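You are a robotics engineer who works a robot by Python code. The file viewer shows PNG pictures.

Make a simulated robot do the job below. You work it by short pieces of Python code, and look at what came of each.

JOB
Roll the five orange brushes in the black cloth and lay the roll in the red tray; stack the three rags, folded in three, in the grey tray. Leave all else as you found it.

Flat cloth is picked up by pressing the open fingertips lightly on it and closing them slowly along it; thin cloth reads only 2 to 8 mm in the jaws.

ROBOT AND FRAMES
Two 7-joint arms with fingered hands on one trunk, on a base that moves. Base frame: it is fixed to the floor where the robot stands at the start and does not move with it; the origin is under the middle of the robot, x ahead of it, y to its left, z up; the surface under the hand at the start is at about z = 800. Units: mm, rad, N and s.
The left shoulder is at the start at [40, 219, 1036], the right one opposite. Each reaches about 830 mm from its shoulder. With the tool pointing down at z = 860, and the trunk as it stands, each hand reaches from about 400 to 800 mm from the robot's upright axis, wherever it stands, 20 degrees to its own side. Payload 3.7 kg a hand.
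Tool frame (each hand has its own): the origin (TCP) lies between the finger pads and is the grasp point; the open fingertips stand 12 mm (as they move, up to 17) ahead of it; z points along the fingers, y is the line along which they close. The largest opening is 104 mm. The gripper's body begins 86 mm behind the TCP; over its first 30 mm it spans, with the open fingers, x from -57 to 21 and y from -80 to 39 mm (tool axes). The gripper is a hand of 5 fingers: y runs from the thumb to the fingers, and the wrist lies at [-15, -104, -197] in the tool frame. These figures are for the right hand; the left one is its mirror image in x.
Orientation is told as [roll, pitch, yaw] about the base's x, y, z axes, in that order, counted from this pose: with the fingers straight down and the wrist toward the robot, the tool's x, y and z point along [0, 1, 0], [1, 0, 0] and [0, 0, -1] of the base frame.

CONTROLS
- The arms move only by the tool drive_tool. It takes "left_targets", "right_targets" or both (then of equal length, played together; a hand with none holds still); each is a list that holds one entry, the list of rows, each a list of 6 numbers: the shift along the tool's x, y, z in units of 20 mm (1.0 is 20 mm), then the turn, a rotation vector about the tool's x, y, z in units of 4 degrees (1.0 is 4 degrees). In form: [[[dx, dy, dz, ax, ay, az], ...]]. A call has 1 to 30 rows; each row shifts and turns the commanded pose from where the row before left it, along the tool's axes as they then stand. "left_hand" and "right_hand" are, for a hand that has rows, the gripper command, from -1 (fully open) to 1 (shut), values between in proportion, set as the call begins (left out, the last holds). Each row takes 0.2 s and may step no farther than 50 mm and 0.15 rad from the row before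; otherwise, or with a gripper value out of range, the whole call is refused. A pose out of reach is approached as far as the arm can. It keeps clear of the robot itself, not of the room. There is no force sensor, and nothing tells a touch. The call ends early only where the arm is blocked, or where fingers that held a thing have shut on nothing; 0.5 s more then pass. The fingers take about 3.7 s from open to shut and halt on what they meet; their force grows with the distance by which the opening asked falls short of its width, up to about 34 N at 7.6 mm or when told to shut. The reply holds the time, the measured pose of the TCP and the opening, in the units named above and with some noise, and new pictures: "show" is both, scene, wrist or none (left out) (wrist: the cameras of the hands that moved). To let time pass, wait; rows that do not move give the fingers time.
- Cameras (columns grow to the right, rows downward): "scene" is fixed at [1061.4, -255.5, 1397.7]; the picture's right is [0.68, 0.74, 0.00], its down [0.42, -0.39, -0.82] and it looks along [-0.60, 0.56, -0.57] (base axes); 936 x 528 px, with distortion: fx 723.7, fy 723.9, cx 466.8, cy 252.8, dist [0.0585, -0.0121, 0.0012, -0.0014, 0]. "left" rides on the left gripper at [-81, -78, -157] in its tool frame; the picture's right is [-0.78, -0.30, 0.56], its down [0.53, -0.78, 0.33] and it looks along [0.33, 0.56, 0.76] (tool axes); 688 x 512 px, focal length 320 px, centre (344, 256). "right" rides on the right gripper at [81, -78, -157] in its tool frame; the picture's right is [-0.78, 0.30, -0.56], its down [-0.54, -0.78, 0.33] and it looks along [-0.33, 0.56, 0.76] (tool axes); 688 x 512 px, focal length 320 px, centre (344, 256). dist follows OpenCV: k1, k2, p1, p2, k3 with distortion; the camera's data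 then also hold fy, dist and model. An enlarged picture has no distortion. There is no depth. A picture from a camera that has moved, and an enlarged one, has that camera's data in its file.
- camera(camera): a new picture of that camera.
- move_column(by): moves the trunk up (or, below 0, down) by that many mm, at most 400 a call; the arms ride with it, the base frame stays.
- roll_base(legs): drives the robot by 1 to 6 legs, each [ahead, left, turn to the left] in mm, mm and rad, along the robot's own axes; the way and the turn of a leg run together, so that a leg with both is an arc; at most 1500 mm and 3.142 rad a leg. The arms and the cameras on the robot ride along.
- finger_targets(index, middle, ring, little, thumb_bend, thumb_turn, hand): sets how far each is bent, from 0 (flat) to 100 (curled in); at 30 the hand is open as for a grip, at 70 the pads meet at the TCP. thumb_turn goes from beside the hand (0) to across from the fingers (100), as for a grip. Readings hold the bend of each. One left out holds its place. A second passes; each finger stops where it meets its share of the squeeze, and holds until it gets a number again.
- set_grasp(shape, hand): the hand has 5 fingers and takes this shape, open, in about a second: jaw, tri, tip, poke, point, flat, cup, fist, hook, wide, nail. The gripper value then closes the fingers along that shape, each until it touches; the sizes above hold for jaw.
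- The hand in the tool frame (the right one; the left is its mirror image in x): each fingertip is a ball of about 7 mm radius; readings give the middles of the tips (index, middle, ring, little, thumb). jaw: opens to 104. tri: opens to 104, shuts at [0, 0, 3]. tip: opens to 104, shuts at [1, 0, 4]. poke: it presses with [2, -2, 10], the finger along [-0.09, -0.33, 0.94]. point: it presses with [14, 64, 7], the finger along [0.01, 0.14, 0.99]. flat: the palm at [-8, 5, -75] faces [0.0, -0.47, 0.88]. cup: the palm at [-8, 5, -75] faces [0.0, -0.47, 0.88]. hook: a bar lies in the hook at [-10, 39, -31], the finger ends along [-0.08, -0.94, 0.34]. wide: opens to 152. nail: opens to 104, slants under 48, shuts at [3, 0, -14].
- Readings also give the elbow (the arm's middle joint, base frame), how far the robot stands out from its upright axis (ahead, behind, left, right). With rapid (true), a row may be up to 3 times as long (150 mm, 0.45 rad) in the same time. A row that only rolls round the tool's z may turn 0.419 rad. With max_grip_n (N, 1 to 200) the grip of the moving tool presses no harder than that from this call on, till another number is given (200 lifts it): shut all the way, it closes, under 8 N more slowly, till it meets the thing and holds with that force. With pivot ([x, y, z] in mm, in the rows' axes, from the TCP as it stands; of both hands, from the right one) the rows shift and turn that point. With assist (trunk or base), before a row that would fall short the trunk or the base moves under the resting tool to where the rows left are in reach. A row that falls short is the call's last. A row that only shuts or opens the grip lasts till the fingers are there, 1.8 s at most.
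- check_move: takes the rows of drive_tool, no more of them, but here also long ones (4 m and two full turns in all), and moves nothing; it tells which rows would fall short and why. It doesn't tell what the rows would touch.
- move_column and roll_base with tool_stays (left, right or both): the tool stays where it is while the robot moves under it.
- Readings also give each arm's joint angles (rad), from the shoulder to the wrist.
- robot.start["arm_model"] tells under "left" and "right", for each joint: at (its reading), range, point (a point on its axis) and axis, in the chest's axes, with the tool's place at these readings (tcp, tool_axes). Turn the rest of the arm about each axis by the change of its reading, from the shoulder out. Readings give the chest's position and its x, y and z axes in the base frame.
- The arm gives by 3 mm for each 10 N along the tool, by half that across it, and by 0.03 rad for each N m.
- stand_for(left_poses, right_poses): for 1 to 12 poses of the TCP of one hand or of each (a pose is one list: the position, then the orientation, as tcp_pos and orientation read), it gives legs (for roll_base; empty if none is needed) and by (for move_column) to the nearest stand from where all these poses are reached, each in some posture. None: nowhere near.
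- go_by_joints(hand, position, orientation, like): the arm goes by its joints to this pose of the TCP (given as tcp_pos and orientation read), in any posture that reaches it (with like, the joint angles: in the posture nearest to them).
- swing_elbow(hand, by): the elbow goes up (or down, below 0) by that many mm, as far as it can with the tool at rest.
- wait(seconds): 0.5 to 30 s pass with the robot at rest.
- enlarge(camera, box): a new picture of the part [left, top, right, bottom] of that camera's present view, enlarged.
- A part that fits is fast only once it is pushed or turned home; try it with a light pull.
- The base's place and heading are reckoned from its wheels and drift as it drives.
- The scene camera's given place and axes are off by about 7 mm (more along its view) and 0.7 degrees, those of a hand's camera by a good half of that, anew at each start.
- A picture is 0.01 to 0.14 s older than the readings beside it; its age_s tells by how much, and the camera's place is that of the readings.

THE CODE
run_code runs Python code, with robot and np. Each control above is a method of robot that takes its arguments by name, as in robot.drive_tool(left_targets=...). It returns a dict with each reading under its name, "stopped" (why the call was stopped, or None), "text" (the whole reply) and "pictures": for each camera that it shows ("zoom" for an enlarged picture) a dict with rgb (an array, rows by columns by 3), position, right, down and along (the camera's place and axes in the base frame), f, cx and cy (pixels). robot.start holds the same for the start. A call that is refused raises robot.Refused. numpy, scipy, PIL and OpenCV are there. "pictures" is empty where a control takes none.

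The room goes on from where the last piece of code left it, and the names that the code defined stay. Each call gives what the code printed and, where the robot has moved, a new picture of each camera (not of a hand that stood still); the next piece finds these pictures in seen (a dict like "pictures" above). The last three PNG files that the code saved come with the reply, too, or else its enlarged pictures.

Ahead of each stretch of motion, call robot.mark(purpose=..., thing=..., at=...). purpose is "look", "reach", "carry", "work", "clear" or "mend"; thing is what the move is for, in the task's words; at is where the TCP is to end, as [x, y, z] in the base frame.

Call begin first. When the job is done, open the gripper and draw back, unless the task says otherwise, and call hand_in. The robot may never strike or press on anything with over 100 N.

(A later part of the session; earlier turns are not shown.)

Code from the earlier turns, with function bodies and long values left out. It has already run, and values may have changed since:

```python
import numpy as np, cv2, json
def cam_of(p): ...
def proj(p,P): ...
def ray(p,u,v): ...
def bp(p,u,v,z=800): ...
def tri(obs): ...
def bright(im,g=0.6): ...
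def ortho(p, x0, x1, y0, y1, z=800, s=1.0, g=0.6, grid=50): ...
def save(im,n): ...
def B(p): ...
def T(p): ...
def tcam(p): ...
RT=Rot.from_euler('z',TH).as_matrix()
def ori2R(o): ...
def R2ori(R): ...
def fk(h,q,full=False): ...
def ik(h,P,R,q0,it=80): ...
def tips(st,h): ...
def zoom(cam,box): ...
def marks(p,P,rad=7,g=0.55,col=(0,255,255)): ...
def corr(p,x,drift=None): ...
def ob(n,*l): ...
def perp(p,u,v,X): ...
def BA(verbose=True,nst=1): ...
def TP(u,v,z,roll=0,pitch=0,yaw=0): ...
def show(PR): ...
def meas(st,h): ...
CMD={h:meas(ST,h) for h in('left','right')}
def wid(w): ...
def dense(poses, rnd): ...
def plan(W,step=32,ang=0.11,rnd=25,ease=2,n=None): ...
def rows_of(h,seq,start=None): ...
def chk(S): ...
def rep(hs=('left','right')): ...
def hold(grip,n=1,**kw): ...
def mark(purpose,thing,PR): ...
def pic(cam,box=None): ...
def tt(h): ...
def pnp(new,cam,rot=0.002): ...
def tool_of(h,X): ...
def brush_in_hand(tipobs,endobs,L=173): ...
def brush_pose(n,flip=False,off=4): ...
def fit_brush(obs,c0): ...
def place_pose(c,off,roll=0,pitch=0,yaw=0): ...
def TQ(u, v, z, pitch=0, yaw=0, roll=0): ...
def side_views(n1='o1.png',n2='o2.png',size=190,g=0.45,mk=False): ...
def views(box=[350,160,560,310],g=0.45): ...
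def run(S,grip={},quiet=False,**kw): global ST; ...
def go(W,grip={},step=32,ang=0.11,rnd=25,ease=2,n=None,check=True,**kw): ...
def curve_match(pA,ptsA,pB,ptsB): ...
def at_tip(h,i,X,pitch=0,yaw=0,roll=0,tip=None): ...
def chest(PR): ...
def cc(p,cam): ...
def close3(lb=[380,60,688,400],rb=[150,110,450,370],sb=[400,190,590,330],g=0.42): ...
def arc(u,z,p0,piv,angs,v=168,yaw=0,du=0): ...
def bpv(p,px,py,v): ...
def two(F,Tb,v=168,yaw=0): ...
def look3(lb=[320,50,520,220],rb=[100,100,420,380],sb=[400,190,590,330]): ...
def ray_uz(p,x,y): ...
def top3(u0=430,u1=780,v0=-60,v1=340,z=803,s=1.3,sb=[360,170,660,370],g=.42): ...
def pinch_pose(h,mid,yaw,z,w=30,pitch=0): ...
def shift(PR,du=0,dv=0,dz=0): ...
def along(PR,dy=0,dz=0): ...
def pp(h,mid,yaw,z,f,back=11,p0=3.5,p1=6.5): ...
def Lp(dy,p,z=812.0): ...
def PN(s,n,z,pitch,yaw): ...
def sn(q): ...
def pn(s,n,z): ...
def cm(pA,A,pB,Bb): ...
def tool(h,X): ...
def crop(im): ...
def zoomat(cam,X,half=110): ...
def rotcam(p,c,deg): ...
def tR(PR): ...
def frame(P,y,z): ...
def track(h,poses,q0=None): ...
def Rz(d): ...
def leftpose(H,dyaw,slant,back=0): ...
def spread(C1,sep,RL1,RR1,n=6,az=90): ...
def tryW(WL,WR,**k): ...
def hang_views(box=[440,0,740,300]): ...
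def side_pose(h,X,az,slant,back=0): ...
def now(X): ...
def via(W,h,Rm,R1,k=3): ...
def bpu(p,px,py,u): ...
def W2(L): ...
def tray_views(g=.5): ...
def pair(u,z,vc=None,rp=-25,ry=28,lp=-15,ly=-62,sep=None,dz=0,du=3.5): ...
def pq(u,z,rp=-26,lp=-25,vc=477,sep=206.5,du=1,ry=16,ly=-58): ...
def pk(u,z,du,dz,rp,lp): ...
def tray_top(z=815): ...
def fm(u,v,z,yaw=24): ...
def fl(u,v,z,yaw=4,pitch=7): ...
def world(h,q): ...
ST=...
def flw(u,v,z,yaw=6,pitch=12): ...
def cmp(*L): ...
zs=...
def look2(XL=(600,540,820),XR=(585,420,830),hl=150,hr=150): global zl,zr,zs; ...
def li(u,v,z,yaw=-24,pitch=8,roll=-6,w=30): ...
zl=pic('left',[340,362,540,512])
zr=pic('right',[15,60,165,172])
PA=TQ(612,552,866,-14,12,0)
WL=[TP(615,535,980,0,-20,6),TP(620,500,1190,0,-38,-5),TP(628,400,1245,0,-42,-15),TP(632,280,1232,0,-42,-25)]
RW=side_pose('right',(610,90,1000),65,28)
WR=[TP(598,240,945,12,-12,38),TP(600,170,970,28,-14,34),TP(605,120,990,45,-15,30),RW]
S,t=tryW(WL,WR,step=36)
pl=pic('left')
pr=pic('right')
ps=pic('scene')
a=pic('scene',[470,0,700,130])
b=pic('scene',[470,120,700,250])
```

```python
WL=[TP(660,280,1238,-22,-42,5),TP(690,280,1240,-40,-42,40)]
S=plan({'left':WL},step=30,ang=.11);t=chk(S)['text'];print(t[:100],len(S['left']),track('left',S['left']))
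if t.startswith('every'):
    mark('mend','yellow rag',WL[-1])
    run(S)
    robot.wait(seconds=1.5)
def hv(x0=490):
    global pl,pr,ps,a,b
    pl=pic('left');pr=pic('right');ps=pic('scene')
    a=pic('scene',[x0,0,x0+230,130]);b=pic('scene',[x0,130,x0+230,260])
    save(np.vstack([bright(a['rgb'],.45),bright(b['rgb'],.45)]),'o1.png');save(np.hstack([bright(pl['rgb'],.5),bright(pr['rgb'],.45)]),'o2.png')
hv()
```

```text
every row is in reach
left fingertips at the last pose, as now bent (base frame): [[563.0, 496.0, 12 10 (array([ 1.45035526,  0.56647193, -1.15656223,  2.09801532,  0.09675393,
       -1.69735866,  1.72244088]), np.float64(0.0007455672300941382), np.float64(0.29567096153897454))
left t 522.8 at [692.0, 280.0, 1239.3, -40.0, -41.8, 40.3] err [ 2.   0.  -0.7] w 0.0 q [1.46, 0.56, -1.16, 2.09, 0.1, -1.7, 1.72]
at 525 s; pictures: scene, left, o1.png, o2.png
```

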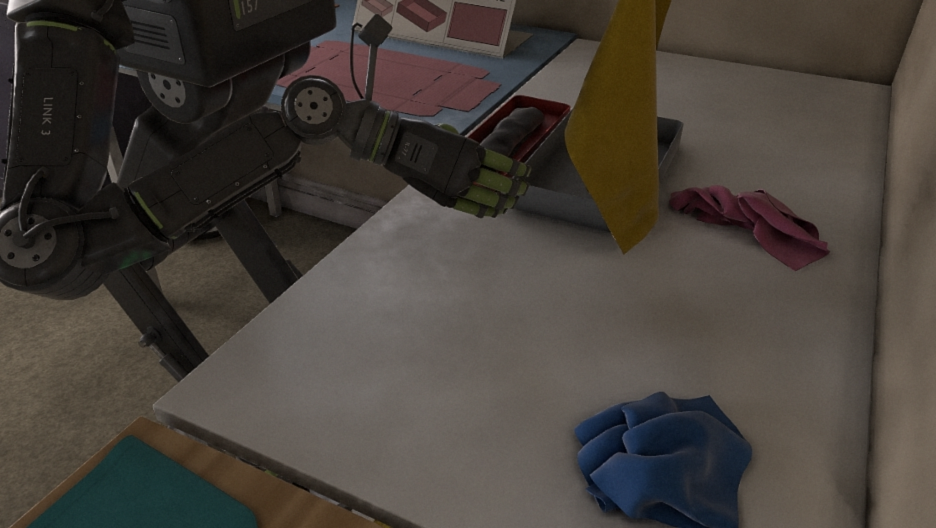

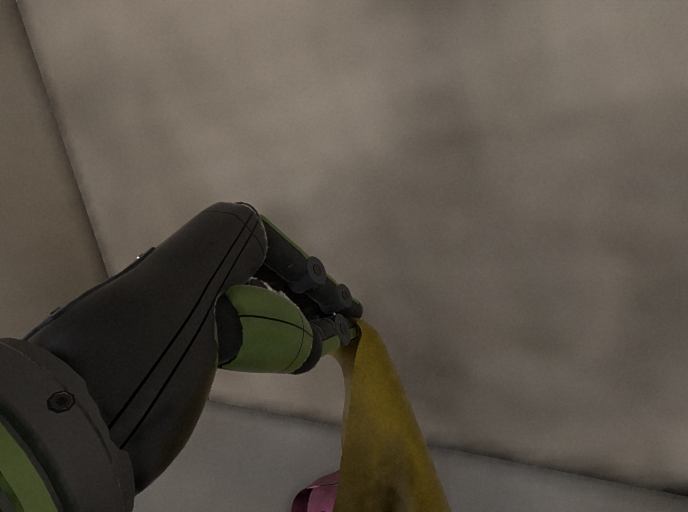

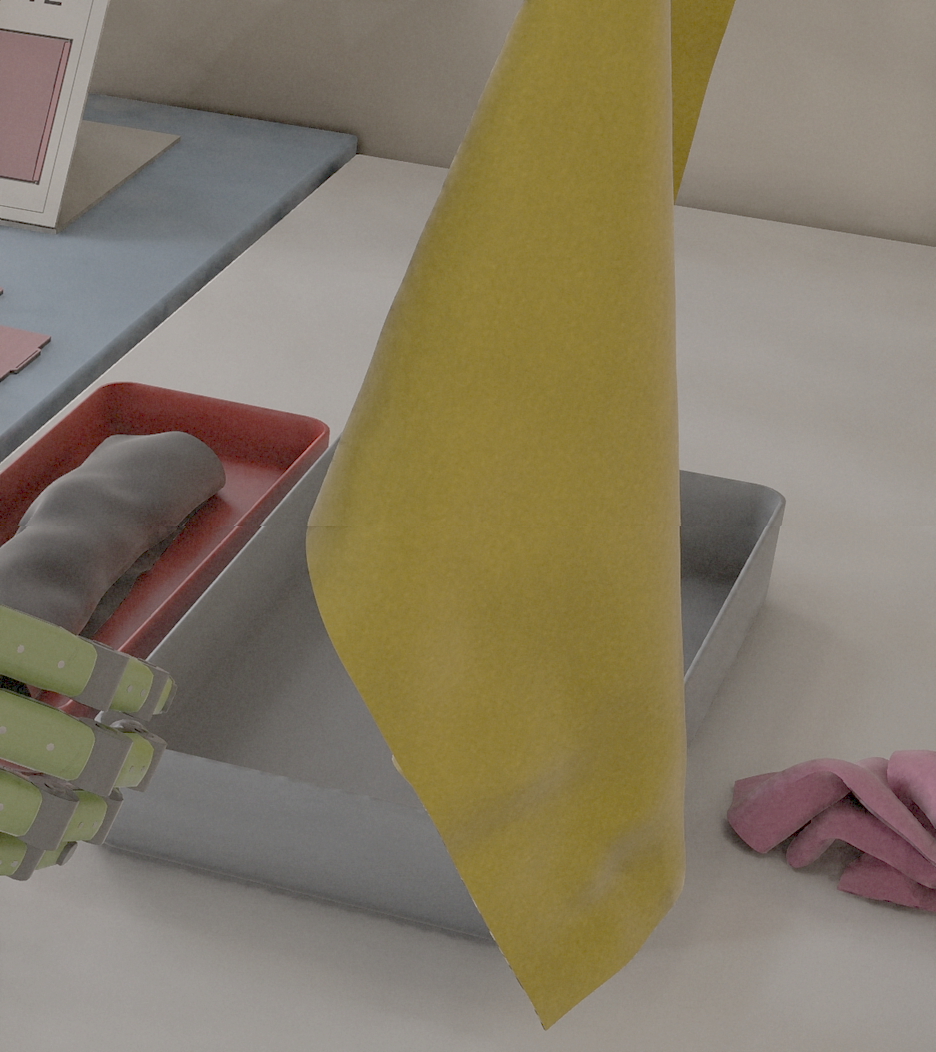

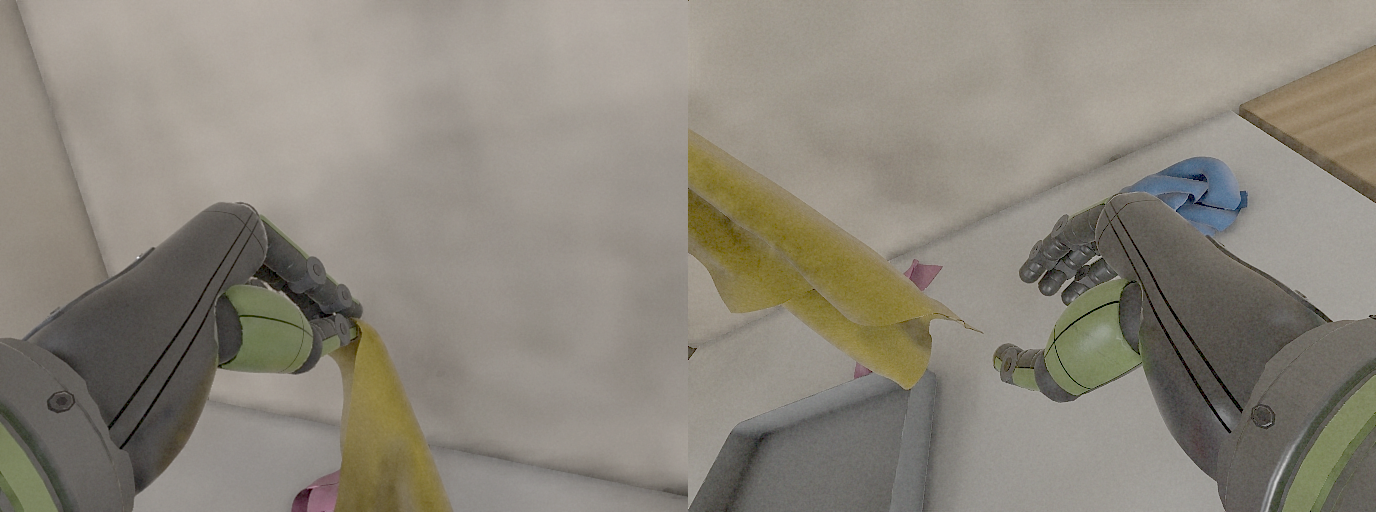

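```python
zr=pic('right',[0,130,320,368]);save(bright(zr['rgb'],.45),'o1.png')
o,d=ray(pr,45,312);Pp=T(CMD['left'][0])
for s in range(250,460,20):
    X=o+s*d;print(s,X.round(0),np.linalg.norm(X-Pp).round(0),proj(ps,X).round(0))
print(tri([(pr,170,322),(ps,566,135)]),tri([(pr,295,332),(ps,624,253)]))
for r,p,y in [(-40,-42,70),(-40,-20,90),(-45,0,90),(-45,0,110),(-30,0,100),(-55,0,110),(-55,10,125),(-60,20,130)]:
    S=plan({'left':[TP(720,330,1245,r,p,y)]});q,w,mg=track('left',S['left']);print(r,p,y,q.round(2),round(w,3),round(mg,2))
```

```text
250 [ 618.  237. 1078.] 182.0 [[565.  62.]]
270 [ 628.  253. 1073.] 180.0 [[576.  63.]]
290 [ 639.  269. 1068.] 180.0 [[588.  64.]]
310 [ 649.  286. 1063.] 182.0 [[599.  65.]]
330 [ 659.  302. 1058.] 186.0 [[610.  67.]]
350 [ 669.  319. 1052.] 193.0 [[621.  68.]]
370 [ 679.  335. 1047.] 201.0 [[632.  69.]]
390 [ 689.  352. 1042.] 211.0 [[642.  70.]]
410 [ 699.  368. 1037.] 222.0 [[652.  71.]]
430 [ 709.  385. 1032.] 234.0 [[662.  72.]]
450 [ 719.  401. 1026.] 247.0 [[671.  73.]]
(array([ 640.80766641,  212.79342381, 1005.37906082]), [11.2, 11.2]) (array([733.75938972, 220.58995494, 837.05142801]), [1.5, 1.5])
-40 -42 70 [ 1.25  0.21 -0.89  1.76 -0.5  -1.98  1.4 ] 0.0 0.03
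-40 -20 90 [ 2.15  0.19 -1.93  1.4   1.07 -1.98  2.58] 0.001 0.03
-45 0 90 [ 2.02  0.35 -1.62  1.49  1.01 -1.98  2.72] 0.001 0.03
-45 0 110 [ 2.17  0.1  -1.98  1.16  1.36 -1.98  2.94] 0.001 0.03
-30 0 100 [ 2.15  0.14 -1.87  1.07  1.38 -1.98  2.59] 0.0 0.03
-55 0 110 [ 1.2  -0.37 -0.23  1.32 -1.19 -1.98  1.84] 0.037 0.03
-55 10 125 [ 1.29 -0.37 -0.12  1.12 -1.2  -1.98  2.16] 0.167 0.03
-60 20 130 [ 1.28 -0.37 -0.12  1.12 -1.16 -1.98  2.41] 0.174 0.03
at 525 s; pictures: o1.png
```

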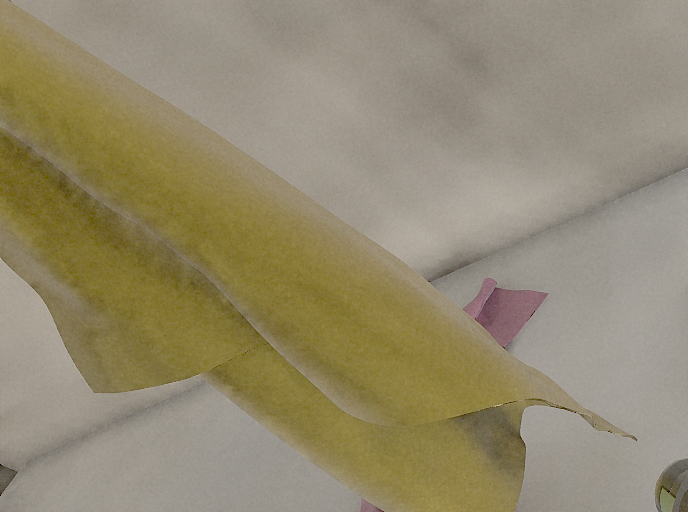

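```python
print(show(CMD['left']), show(CMD['right']))
def hand_pose(P,az,slant,tw):
    # fingers point to azimuth az, slant below horizontal; tw=0: closing axis up (palm down), +90: closing axis to the left
    a,s,t=np.radians([az,slant,tw])
    z=np.array([np.cos(a)*np.cos(s),np.sin(a)*np.cos(s),-np.sin(s)]);l=np.array([-np.sin(a),np.cos(a),0]);up=np.cross(z,l)
    return frame(P,np.cos(t)*up+np.sin(t)*l,z)
Rl=RT.T@CMD['left'][1];print(Rl.round(2))
for az,sl,tw in [(0,35,90),(10,30,110),(15,30,130),(20,30,150),(10,20,170)]:
    W=[hand_pose((705,280,1240),-5,35,80),hand_pose((720,280,1240),az,sl,tw)]
    S=plan({'left':W});q,w,mg=track('left',S['left']);print(az,sl,tw,len(S['left']),q.round(2),round(w,3),round(mg,2),chk(S)['text'][:60].split('\n')[0])
```

```text
[690.0, 280.0, 1240.0, -40.0, -42.0, 40.0] [610.0, 90.0, 1000.0, 62.0, 0.0, -25.0]
[[-0.16  0.57  0.81]
 [ 0.86  0.48 -0.16]
 [-0.48  0.67 -0.57]]
0 35 90 12 [ 2.    0.24 -1.67  1.53  0.92 -1.98  2.93] 0.001 0.03 every row is in reach
10 30 110 17 [ 1.96 -0.03 -1.59  0.87  0.95 -1.98  2.97] 0.206 0.03 left hand would fall short: row 14, 15, 16 (row 14: the arm 
15 30 130 20 [ 1.87 -0.37 -0.14  0.19 -0.5  -1.98  2.97] 0.256 0.03 left hand would fall short: row 12, 13, 14, 15, 16, 17, 18, 
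20 30 150 24 [ 1.92 -0.37  0.06  0.14 -0.46 -1.98  2.97] 0.358 0.03 left hand would fall short: row 14, 15, 16, 17, 18, 19, 20, 
10 20 170 26 [ 1.24 -0.37  0.04  1.42 -0.57 -1.98  2.97] 0.283 0.03 left hand would fall short: row 14, 15, 16, 17, 18, 19, 20,
at 525 s; pictures: scene
```

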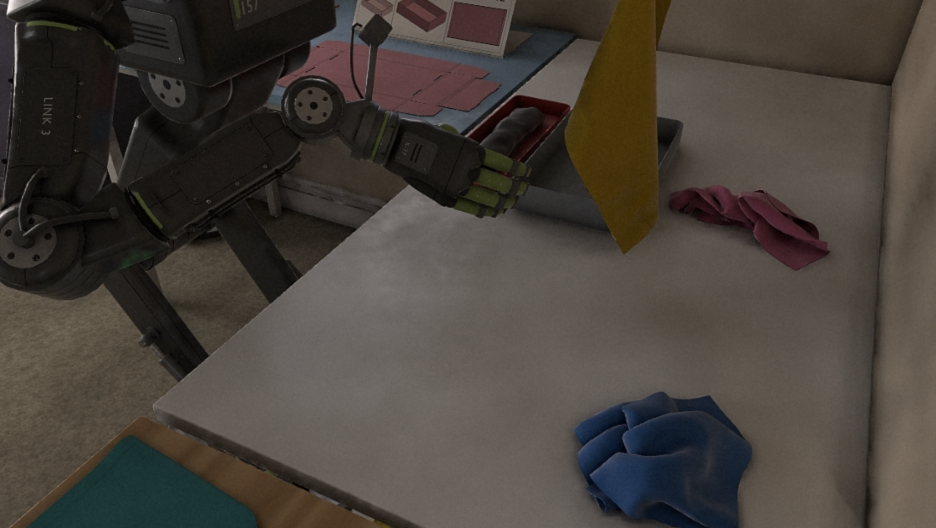

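```python
for az,sl in [(-20,15),(-35,15),(-20,0),(-35,0),(-45,20),(-10,0)]:
  for tw in (110,140,170):
    W=[hand_pose((705,270,1240),(az-11)/2,(sl+35)/2,80),hand_pose((720,260,1240),az,sl,tw)]
    S=plan({'left':W});q,w,mg=track('left',S['left']);print(az,sl,tw,len(S['left']),q.round(2),round(w,3),round(mg,2),chk(S)['text'][:60].split('\n')[0])
print(T(np.array(ST['left_elbow'])))
```

```text
-20 15 110 14 [ 1.13  0.04 -0.61  1.83 -0.23 -1.96  2.36] 0.001 0.03 every row is in reach
-20 15 140 19 [ 1.1  -0.37 -0.13  1.71 -0.51 -1.98  2.32] 0.029 0.03 every row is in reach
-20 15 170 24 [ 1.17 -0.37  0.04  1.57 -0.26 -1.98  2.75] 0.144 0.03 left hand would fall short: row 17, 18, 19, 20, 21, 22, 23 (
-35 15 110 14 [ 1.19  0.3  -0.68  1.92  0.22 -1.79  2.45] 0.001 0.14 every row is in reach
-35 15 140 18 [ 1.25  0.18 -0.5   1.77  0.42 -1.98  2.74] 0.001 0.03 every row is in reach
-35 15 170 23 [ 1.26  0.1  -0.3   1.56  0.6  -1.98  2.97] 0.091 0.03 left hand would fall short: row 21 (row 21: joint 6, 7 at it
-20 0 110 15 [ 1.12  0.23 -0.82  1.93 -0.2  -1.8   2.73] 0.001 0.09 every row is in reach
-20 0 140 20 [ 1.09  0.06 -0.53  1.89 -0.03 -1.9   2.9 ] 0.001 0.06 every row is in reach
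-20 0 170 24 [ 1.04 -0.34 -0.04  1.84 -0.17 -1.95  2.81] 0.001 0.03 every row is in reach
-35 0 110 15 [ 1.06  0.36 -0.71  2.01  0.06 -1.55  2.64] 0.001 0.22 every row is in reach
-35 0 140 19 [ 1.06  0.18 -0.44  1.93  0.28 -1.76  2.77] 0.001 0.2 every row is in reach
-35 0 170 24 [ 1.08  0.   -0.15  1.81  0.44 -1.92  2.95] 0.001 0.06 every row is in reach
-45 20 110 13 [ 1.22  0.36 -0.63  1.88  0.44 -1.71  2.3 ] 0.001 0.21 every row is in reach
-45 20 140 18 [ 1.27  0.19 -0.44  1.69  0.55 -1.98  2.55] 0.001 0.03 every row is in reach
-45 20 170 22 [ 1.39  0.24 -0.46  1.46  0.92 -1.98  2.97] 0.023 0.03 every row is in reach
-10 0 110 16 [ 1.11  0.08 -0.81  1.82 -0.43 -1.9   2.7 ] 0.001 0.03 every row is in reach
-10 0 140 20 [ 1.04 -0.14 -0.46  1.81 -0.39 -1.93  2.82] 0.001 0.03 every row is in reach
-10 0 170 25 [ 1.04 -0.37 -0.12  1.81 -0.34 -1.93  2.94] 0.001 0.03 every row is in reach
[ 437.46435095  547.28362085 1173.9       ]
at 525 s; pictures: scene
```

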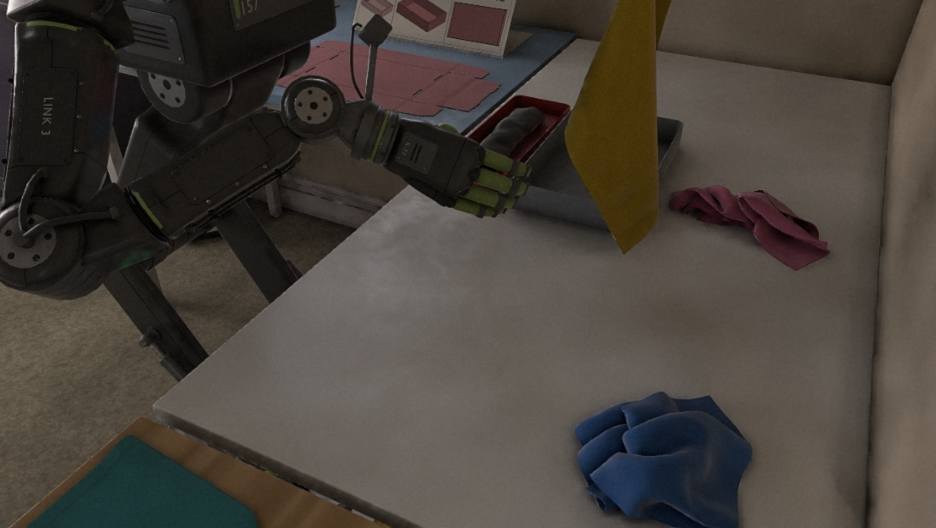

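```python
W=[hand_pose((705,270,1240),-20,24,80),hand_pose((725,260,1240),-25,8,135)]
mark('mend','yellow rag',W[-1])
go({'left':W},ang=.12)
robot.wait(seconds=1.5)
hv(520)
```

```text
left t 529.7 at [728.2, 260.4, 1239.0, -78.0, 44.4, 73.5] err [ 3.2  0.4 -1. ] w 0.0 q [1.17, 0.09, -0.53, 1.81, 0.09, -1.95, 2.76]
at 531 s; pictures: scene, left, o1.png, o2.png
```

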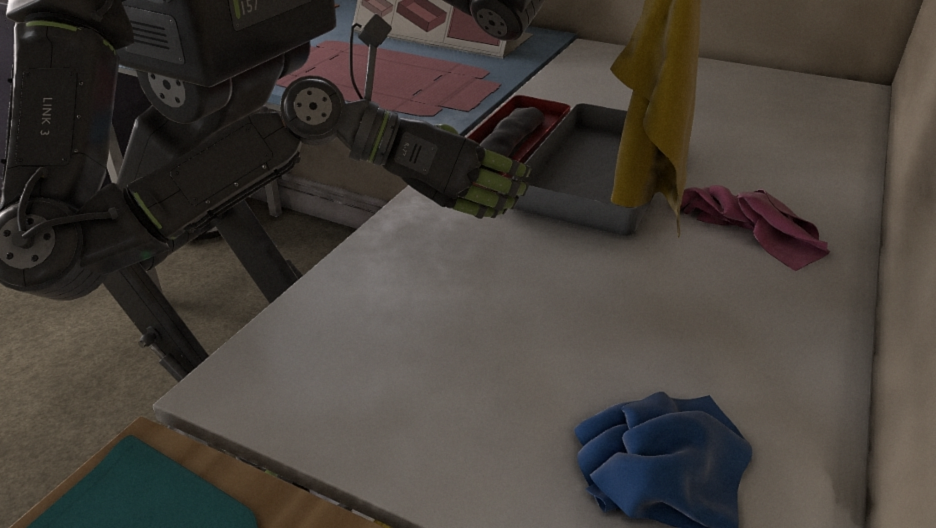

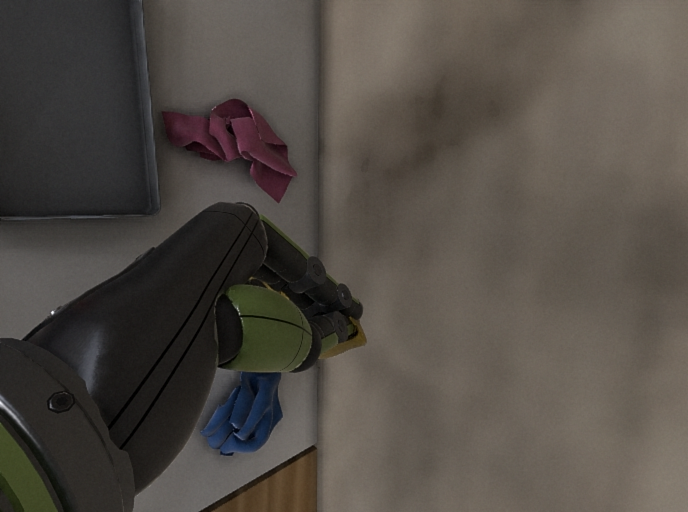

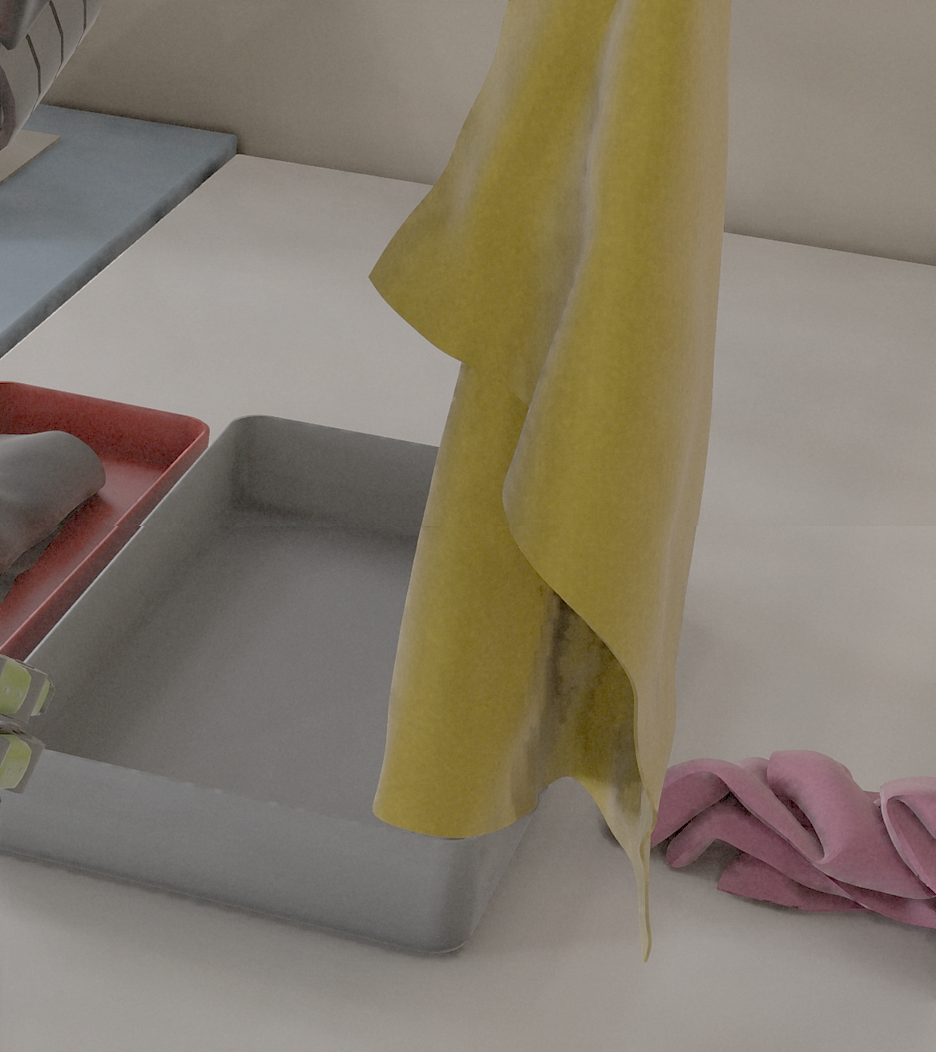

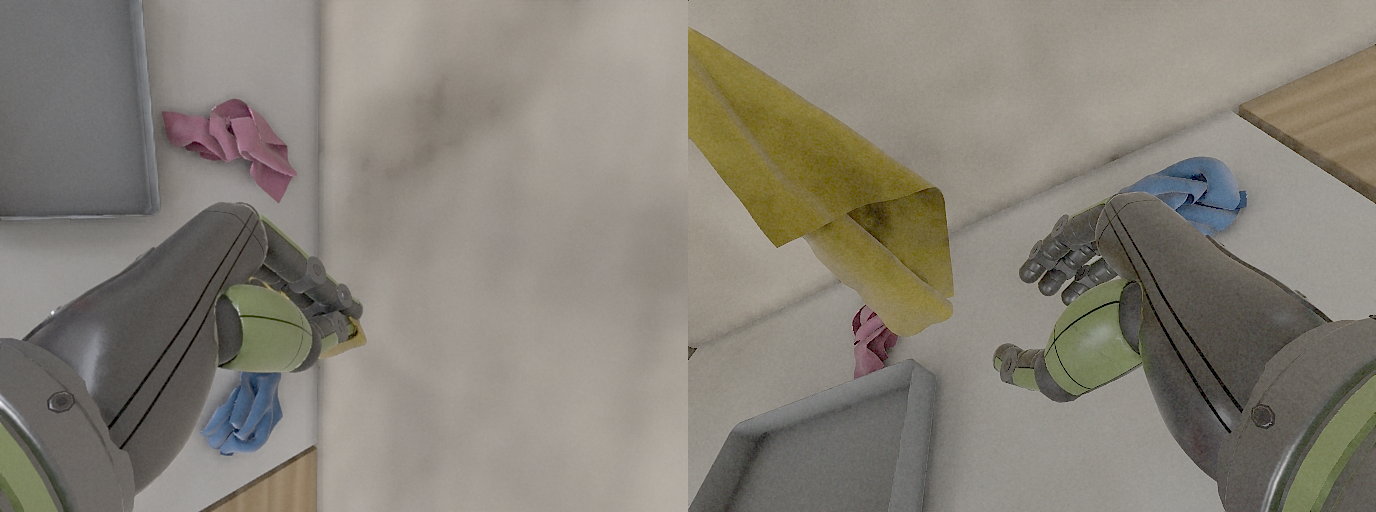

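```python
zr=pic('right',[0,100,240,279]);save(bright(zr['rgb'],.45),'o1.png')
C,e=tri([(a,370,277),(pr,90,247)]);print(C.round(1),e,np.linalg.norm(C-T(CMD['left'][0])))
Es=curve_match(a,[(400,232),(432,186),(470,115),(495,60)],pr,[(90,247),(62,213),(35,180),(0,140),(-30,105)])
El=curve_match(a,[(405,318),(435,347),(462,362)],pr,[(90,247),(116,236),(160,213),(200,198)])
```

```text
[ 676.4  239.9 1078.1] [0.0, 0.0] 170.2276107234132
[ 683.5  241.2 1092.8] [0.0, 0.0]
[ 690.8  242.7 1107.6] [0.1, 0.1]
[ 699.2  242.3 1129.9] [0.1, 0.1]
[ 704.3  241.9 1146.4] [0.1, 0.1]
[ 691.3  230.3 1071.1] [0.0, 0.0]
[ 703.3  223.1 1066.8] [0.1, 0.1]
[ 711.9  223.2 1063.7] [0.1, 0.1]
at 531 s; pictures: o1.png
```

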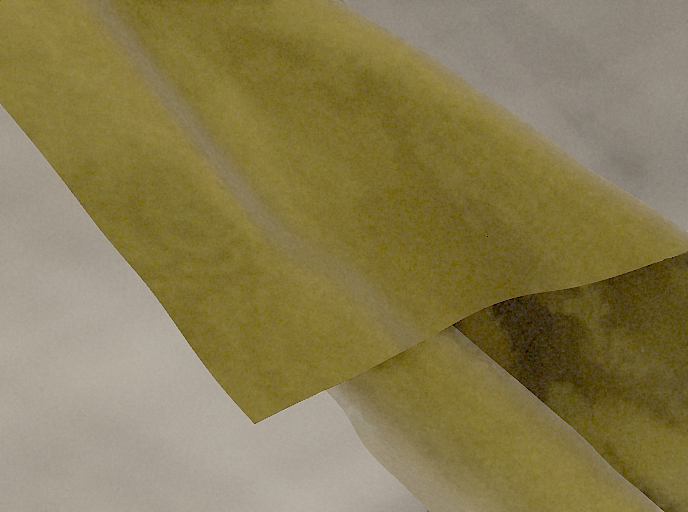

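```python
def armpts(h,q):
    A=np.array(ST['chest axes']).T;c=np.array(ST['chest position']);P,R,pts,ax=fk(h,q,True)
    cam=P+R@np.array([81 if h=='right' else -81,-78,-157]);pal=P+R@np.array([0,-20,-70])
    return {k:T(A@x+c) for k,x in dict(sh=pts[1],el=pts[3],wr=pts[5],pal=pal,tcp=P,cam=cam).items()}
def segs(d): return {'ua':(d['sh'],d['el']),'fa':(d['el'],d['wr']),'hand':(d['wr'],d['pal']),'cam':(d['cam'],d['cam'])}
def clear(qL,qR):
    a=segs(armpts('left',qL));b=segs(armpts('right',qR));t=np.linspace(0,1,12)[:,None];best=[]
    for k,(p,q) in a.items():
        for l,(r,s) in b.items():
            D=np.linalg.norm((p+t*(q-p))[:,None]-(r+t*(s-r))[None],axis=2).min();best.append((round(D),k,l))
    return sorted(best)[:2]
for P,az,sl,tw in [((740,300,1240),-15,0,168),((750,330,1240),-10,0,165),((740,300,1240),-20,-5,178),((760,330,1240),-5,-5,165)]:
    S=plan({'left':[hand_pose(P,az,sl,tw)]});q,w,mg=track('left',S['left']);print(P,az,sl,tw,q.round(2),round(w,3),chk(S)['text'][:60].split('\n')[0],{k:v.round(0).tolist() for k,v in armpts('left',q).items() if k in('el','wr')})
    for azr in (30,45):
        X=np.array(P)+[-45,-35,-160]
        Sr=plan({'right':[side_pose('right',X,azr,22,70),side_pose('right',X,azr,22,0)]});qr,wr,mr=track('right',Sr['right']);print('   ',azr,qr.round(2),round(wr,3),clear(q,qr),chk(Sr)['text'][:50].split('\n')[0])
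```

```text
(740, 300, 1240) -15 0 168 [ 1.07 -0.12 -0.14  1.8  -0.02 -1.93  2.97] 0.0 every row is in reach {'el': [446.0, 352.0, 1063.0], 'wr': [540.0, 316.0, 1339.0]}
    30 [ 2.07 -0.24 -2.27  1.64 -2.29  1.39  0.49] 0.152 [(78, 'fa', 'cam'), (81, 'fa', 'fa')] right hand would fall short: row 2, 3, 4, 5, 6, 7,
    45 [ 2.15 -0.15 -2.38  1.77 -2.53  1.14  0.58] 0.248 [(107, 'fa', 'cam'), (124, 'hand', 'cam')] right hand would fall short: row 2, 3, 4, 5, 6, 7,
(750, 330, 1240) -10 0 165 [ 1.08 -0.07 -0.15  1.77 -0.07 -1.91  2.97] 0.0 every row is in reach {'el': [448.0, 366.0, 1065.0], 'wr': [549.0, 323.0, 1337.0]}
    30 [ 2.05 -0.32 -2.28  1.5  -2.24  1.35  0.44] 0.137 [(64, 'fa', 'fa'), (64, 'fa', 'hand')] right hand would fall short: row 2, 3, 4, 5, 6, 7,
    45 [ 2.15 -0.25 -2.4   1.65 -2.45  1.08  0.57] 0.212 [(93, 'fa', 'cam'), (114, 'hand', 'cam')] right hand would fall short: row 2, 3, 4, 5, 6, 7,
(740, 300, 1240) -20 -5 178 [ 1.02 -0.15 -0.    1.84  0.13 -1.87  2.97] 0.001 every row is in reach {'el': [439.0, 346.0, 1051.0], 'wr': [541.0, 353.0, 1326.0]}
    30 [ 2.07 -0.24 -2.27  1.64 -2.29  1.39  0.49] 0.152 [(88, 'fa', 'fa'), (88, 'fa', 'hand')] right hand would fall short: row 2, 3, 4, 5, 6, 7,
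    45 [ 2.15 -0.15 -2.38  1.77 -2.53  1.14  0.58] 0.248 [(125, 'fa', 'cam'), (134, 'hand', 'cam')] right hand would fall short: row 2, 3, 4, 5, 6, 7,
(760, 330, 1240) -5 -5 165 [ 1.02 -0.16 -0.13  1.76 -0.25 -1.78  2.97] 0.001 every row is in reach {'el': [438.0, 340.0, 1051.0], 'wr': [552.0, 307.0, 1319.0]}
    30 [ 2.05 -0.33 -2.31  1.46 -2.22  1.3   0.44] 0.137 [(42, 'fa', 'fa'), (42, 'fa', 'hand')] right hand would fall short: row 2, 3, 4, 5, 6, 7,
    45 [ 2.13 -0.24 -2.41  1.62 -2.46  1.05  0.55] 0.225 [(81, 'fa', 'cam'), (97, 'fa', 'fa')] right hand would fall short: row 2, 3, 4, 5, 6, 7,
at 531 s; pictures: scene
```

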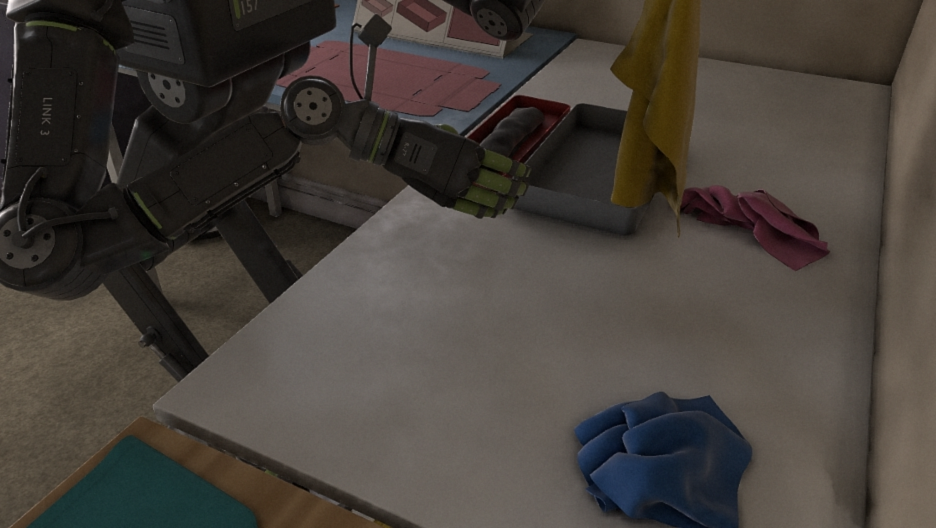

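```python
W=[hand_pose((745,275,1235),-24,-4,174)]
mark('mend','yellow rag',W[-1])
go({'left':W},ang=.11)
robot.wait(seconds=1.5)
hv(520)
```

```text
left t 533.4 at [747.8, 275.7, 1233.8, -119.8, 83.2, 36.6] err [ 2.8  0.7 -1.2] w 0.0 q [1.04, -0.08, -0.12, 1.78, 0.22, -1.83, 3.01]
at 535 s; pictures: scene, left, o1.png, o2.png
```

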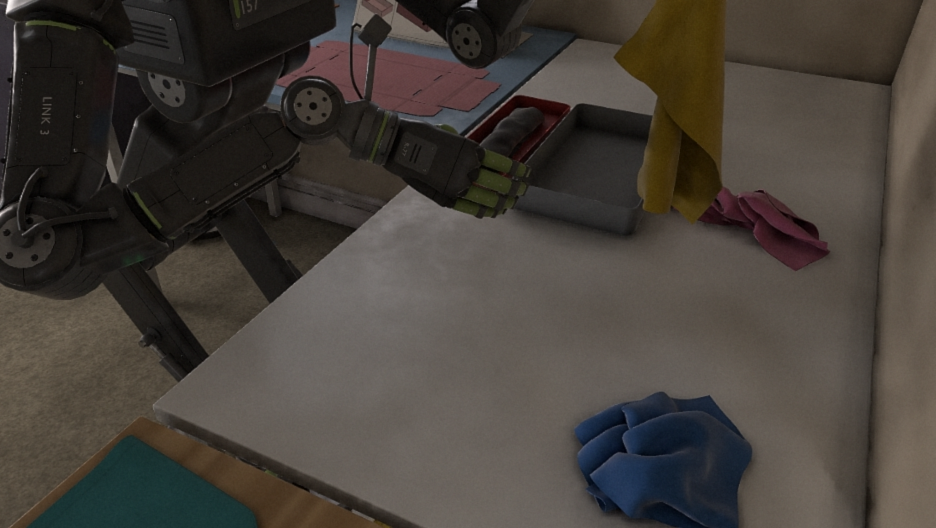

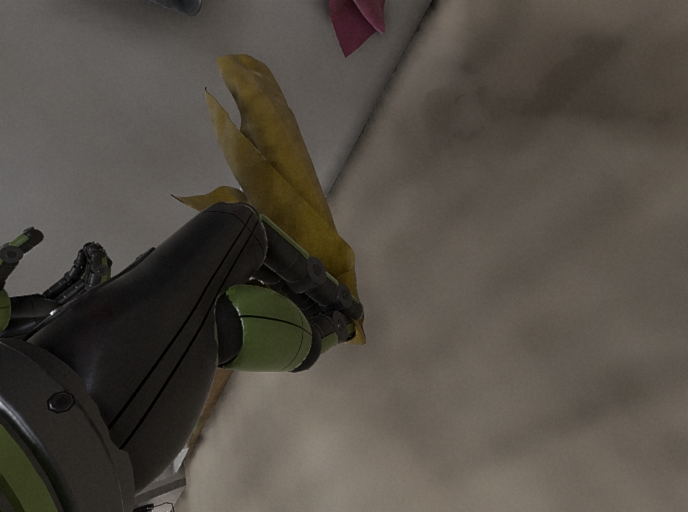

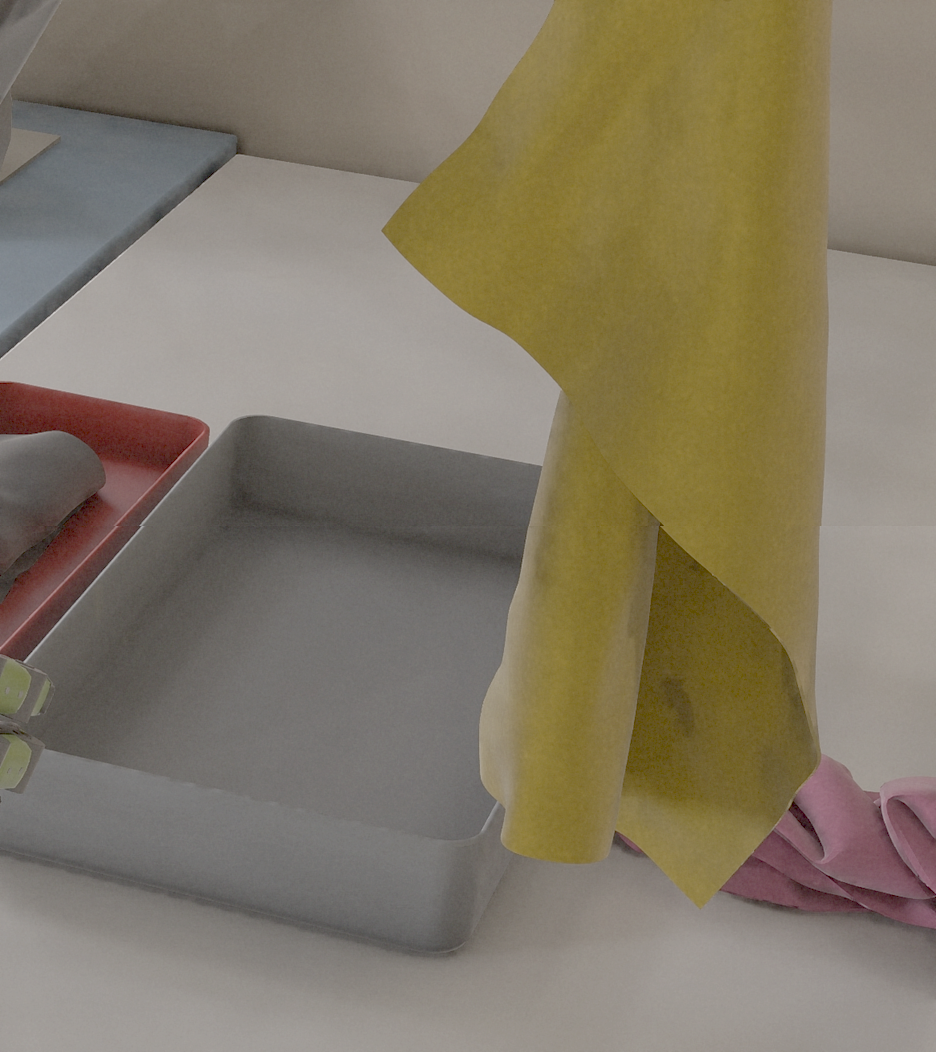

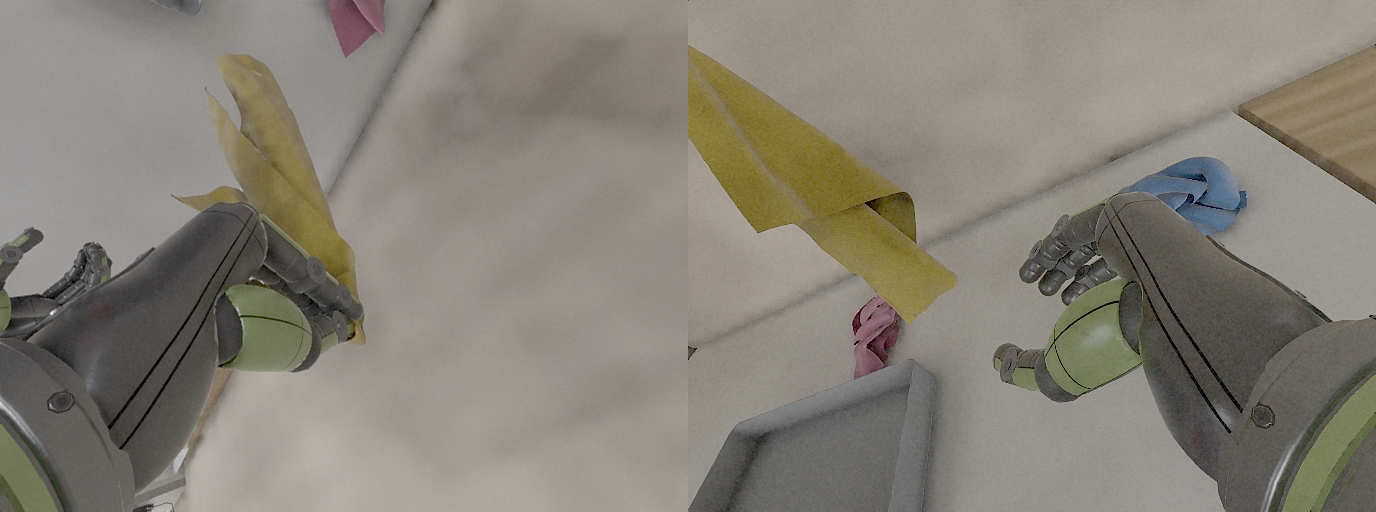

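```python
C,e=tri([(a,382,231),(pr,69,233),(pl,172,195)]);print(C.round(1),e,np.linalg.norm(C-T(CMD['left'][0])))
Es=curve_match(a,[(415,190),(473,132),(510,70),(550,5)],pr,[(69,233),(45,202),(22,172),(0,140),(-30,100)])
El=curve_match(a,[(425,275),(470,313),(510,338),(560,385)],pr,[(69,233),(92,225),(115,222),(150,212),(180,202),(215,192)])
```

```text
[ 678.2  243.  1091.7] [0.8, 0.7, 0.7] 161.2743620051453
[ 685.5  244.2 1104.7] [0.2, 0.2]
[ 699.   249.5 1122.7] [0.1, 0.1]
[ 707.5  248.2 1142.3] [0.1, 0.1]
[ 716.4  246.8 1162.4] [0.1, 0.1]
[ 694.2  235.3 1083.3] [0.1, 0.1]
[ 709.   236.4 1074. ] [0.1, 0.1]
[ 721.6  237.9 1068. ] [0.1, 0.1]
[ 739.4  233.2 1058.3] [0.1, 0.1]
at 535 s; pictures: none, as the robot has not moved
```

```python
qL=np.array(ST['left_joint angles']);qR0=np.array(ST['right_joint angles'])
Pg=C+22*np.array([.5,.12,.85])+8*np.array([.85,-.1,-.5]);print(Pg)
for az,sl in [(20,15),(28,15),(35,15),(28,25),(28,5)]:
    pre=side_pose('right',Pg+[0,-25,0],az+6,sl,75)
    for seed in ([0.9,0.3,-0.9,2.0,0.3,-1.2,1.6],[1.3,0.3,-1.4,1.9,0.6,-1.2,1.2]):
        q1,e=ik('right',*chest(pre),seed)
        q2,w,mg=track('right',[side_pose('right',Pg,az,sl,b_) for b_ in (50,25,0)],q1)
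        print(az,sl,q1.round(2),q2.round(2),round(w,3),round(mg,2),clear(qL,q2))
print({k:v.round(0).tolist() for k,v in armpts('left',qL).items()})
```

```text
[ 696.02375631  244.86487845 1106.4242354 ]
20 15 [ 0.69 -0.05 -0.94  2.05 -0.7  -1.78  2.19] [ 0.79 -0.23 -0.94  1.59 -0.77 -1.67  2.39] 0.001 0.17 [(76, 'fa', 'cam'), (77, 'fa', 'fa')]
20 15 [ 0.89  0.07 -1.1   2.05 -0.51 -1.92  2.41] [ 0.96 -0.13 -1.11  1.59 -0.56 -1.8   2.55] 0.001 0.06 [(76, 'fa', 'cam'), (77, 'fa', 'fa')]
28 15 [ 0.67  0.05 -0.87  2.14 -0.53 -1.66  2.15] [ 0.77 -0.15 -0.92  1.7  -0.66 -1.57  2.33] 0.001 0.25 [(95, 'fa', 'cam'), (108, 'fa', 'fa')]
28 15 [ 0.87  0.19 -1.05  2.14 -0.38 -1.77  2.38] [ 0.94 -0.05 -1.1   1.7  -0.48 -1.69  2.51] 0.001 0.18 [(95, 'fa', 'cam'), (108, 'fa', 'fa')]
35 15 [ 0.66  0.14 -0.8   2.18 -0.36 -1.54  2.12] [ 0.75 -0.09 -0.89  1.78 -0.55 -1.47  2.27] 0.001 0.32 [(112, 'fa', 'cam'), (125, 'hand', 'cam')]
35 15 [ 0.85  0.29 -0.99  2.18 -0.25 -1.62  2.36] [ 0.92  0.03 -1.07  1.78 -0.4  -1.57  2.47] 0.001 0.31 [(112, 'fa', 'cam'), (125, 'hand', 'cam')]
28 25 [ 0.85  0.03 -0.87  2.09 -0.34 -1.88  2.08] [ 0.9  -0.15 -0.95  1.67 -0.46 -1.75  2.25] 0.001 0.11 [(84, 'hand', 'cam'), (87, 'fa', 'cam')]
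28 25 [ 1.04  0.16 -1.04  2.09 -0.13 -1.94  2.33] [ 1.08 -0.05 -1.13  1.67 -0.24 -1.82  2.46] 0.001 0.03 [(84, 'hand', 'cam'), (87, 'fa', 'cam')]
28 5 [ 0.48  0.05 -0.85  2.13 -0.73 -1.39  2.27] [ 0.62 -0.18 -0.87  1.69 -0.88 -1.35  2.43] 0.001 0.22 [(105, 'fa', 'cam'), (113, 'fa', 'fa')]
28 5 [ 0.67  0.19 -1.02  2.13 -0.63 -1.54  2.47] [ 0.79 -0.07 -1.04  1.69 -0.73 -1.51  2.58] 0.001 0.33 [(105, 'fa', 'cam'), (113, 'fa', 'fa')]
{'sh': [161.0, 393.0, 1198.0], 'el': [443.0, 365.0, 1054.0], 'wr': [551.0, 332.0, 1325.0], 'pal': [681.0, 300.0, 1250.0], 'tcp': [747.0, 274.0, 1234.0], 'cam': [628.0, 405.0, 1311.0]}
at 535 s; pictures: none, as the robot has not moved
```

```python
AZ,SL=32,13
pre=side_pose('right',Pg+[-62,-45,4],42,SL,0)
q1,e=ik('right',*chest(pre),[0.67,0.1,-0.85,2.15,-0.45,-1.55,2.15]);print(q1.round(2),e)
for f in np.linspace(0,1,9):
    q=qR0+(q1-qR0)*f;print(show(world('right',q)),clear(qL,q),armpts('right',q)['cam'].round(0))
```

```text
[ 0.62  0.11 -0.88  2.14 -0.45 -1.48  2.19] 1.1019249842340754e-05
[607.4, 87.2, 1001.3, 62.2, -0.1, -25.2] [(322, 'fa', 'cam'), (342, 'fa', 'hand')] [ 493.   29. 1146.]
[573.0, 166.8, 1075.4, 99.4, 27.3, -6.3] [(270, 'fa', 'hand'), (283, 'ua', 'hand')] [ 510.    5. 1159.]
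[549.1, 190.5, 1159.8, 153.2, 39.5, 37.8] [(227, 'fa', 'hand'), (257, 'ua', 'hand')] [ 537.    0. 1129.]
[550.0, 175.4, 1223.2, -159.1, 19.9, 80.5] [(211, 'fa', 'hand'), (234, 'hand', 'hand')] [ 547.   41. 1085.]
[572.6, 150.3, 1250.2, -134.8, -16.7, 102.7] [(212, 'fa', 'hand'), (222, 'hand', 'hand')] [ 525.  112. 1067.]
[604.1, 137.1, 1242.9, -121.8, -58.0, 116.6] [(184, 'fa', 'cam'), (199, 'ua', 'cam')] [ 484.  175. 1096.]
[630.8, 143.6, 1211.7, 74.0, -79.7, -61.3] [(157, 'fa', 'cam'), (195, 'ua', 'cam')] [ 454.  199. 1157.]
[643.2, 167.1, 1165.5, 75.6, -38.5, -50.9] [(165, 'fa', 'cam'), (206, 'hand', 'hand')] [ 456.  188. 1209.]
[634.1, 199.9, 1110.4, 77.0, 0.0, -48.0] [(179, 'fa', 'cam'), (196, 'fa', 'hand')] [ 482.  168. 1225.]
at 535 s; pictures: none, as the robot has not moved
```

```python
mark('reach','yellow rag',pre)
ST=robot.go_by_joints(hand='right',position=pre[0].tolist(),orientation=R2ori(pre[1]).tolist(),like=q1.round(3).tolist())
print(ST['stopped']);CMD['right']=meas(ST,'right');print(show(CMD['right']),ST['right_joint angles'])
hv(500)
```

```text
None
[634.5, 200.0, 1110.5, 77.1, 0.2, -48.0] [1.173, 0.374, -1.391, 2.155, -0.136, -1.672, 2.798]
at 540 s; pictures: scene, right, left, o1.png, o2.png
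```

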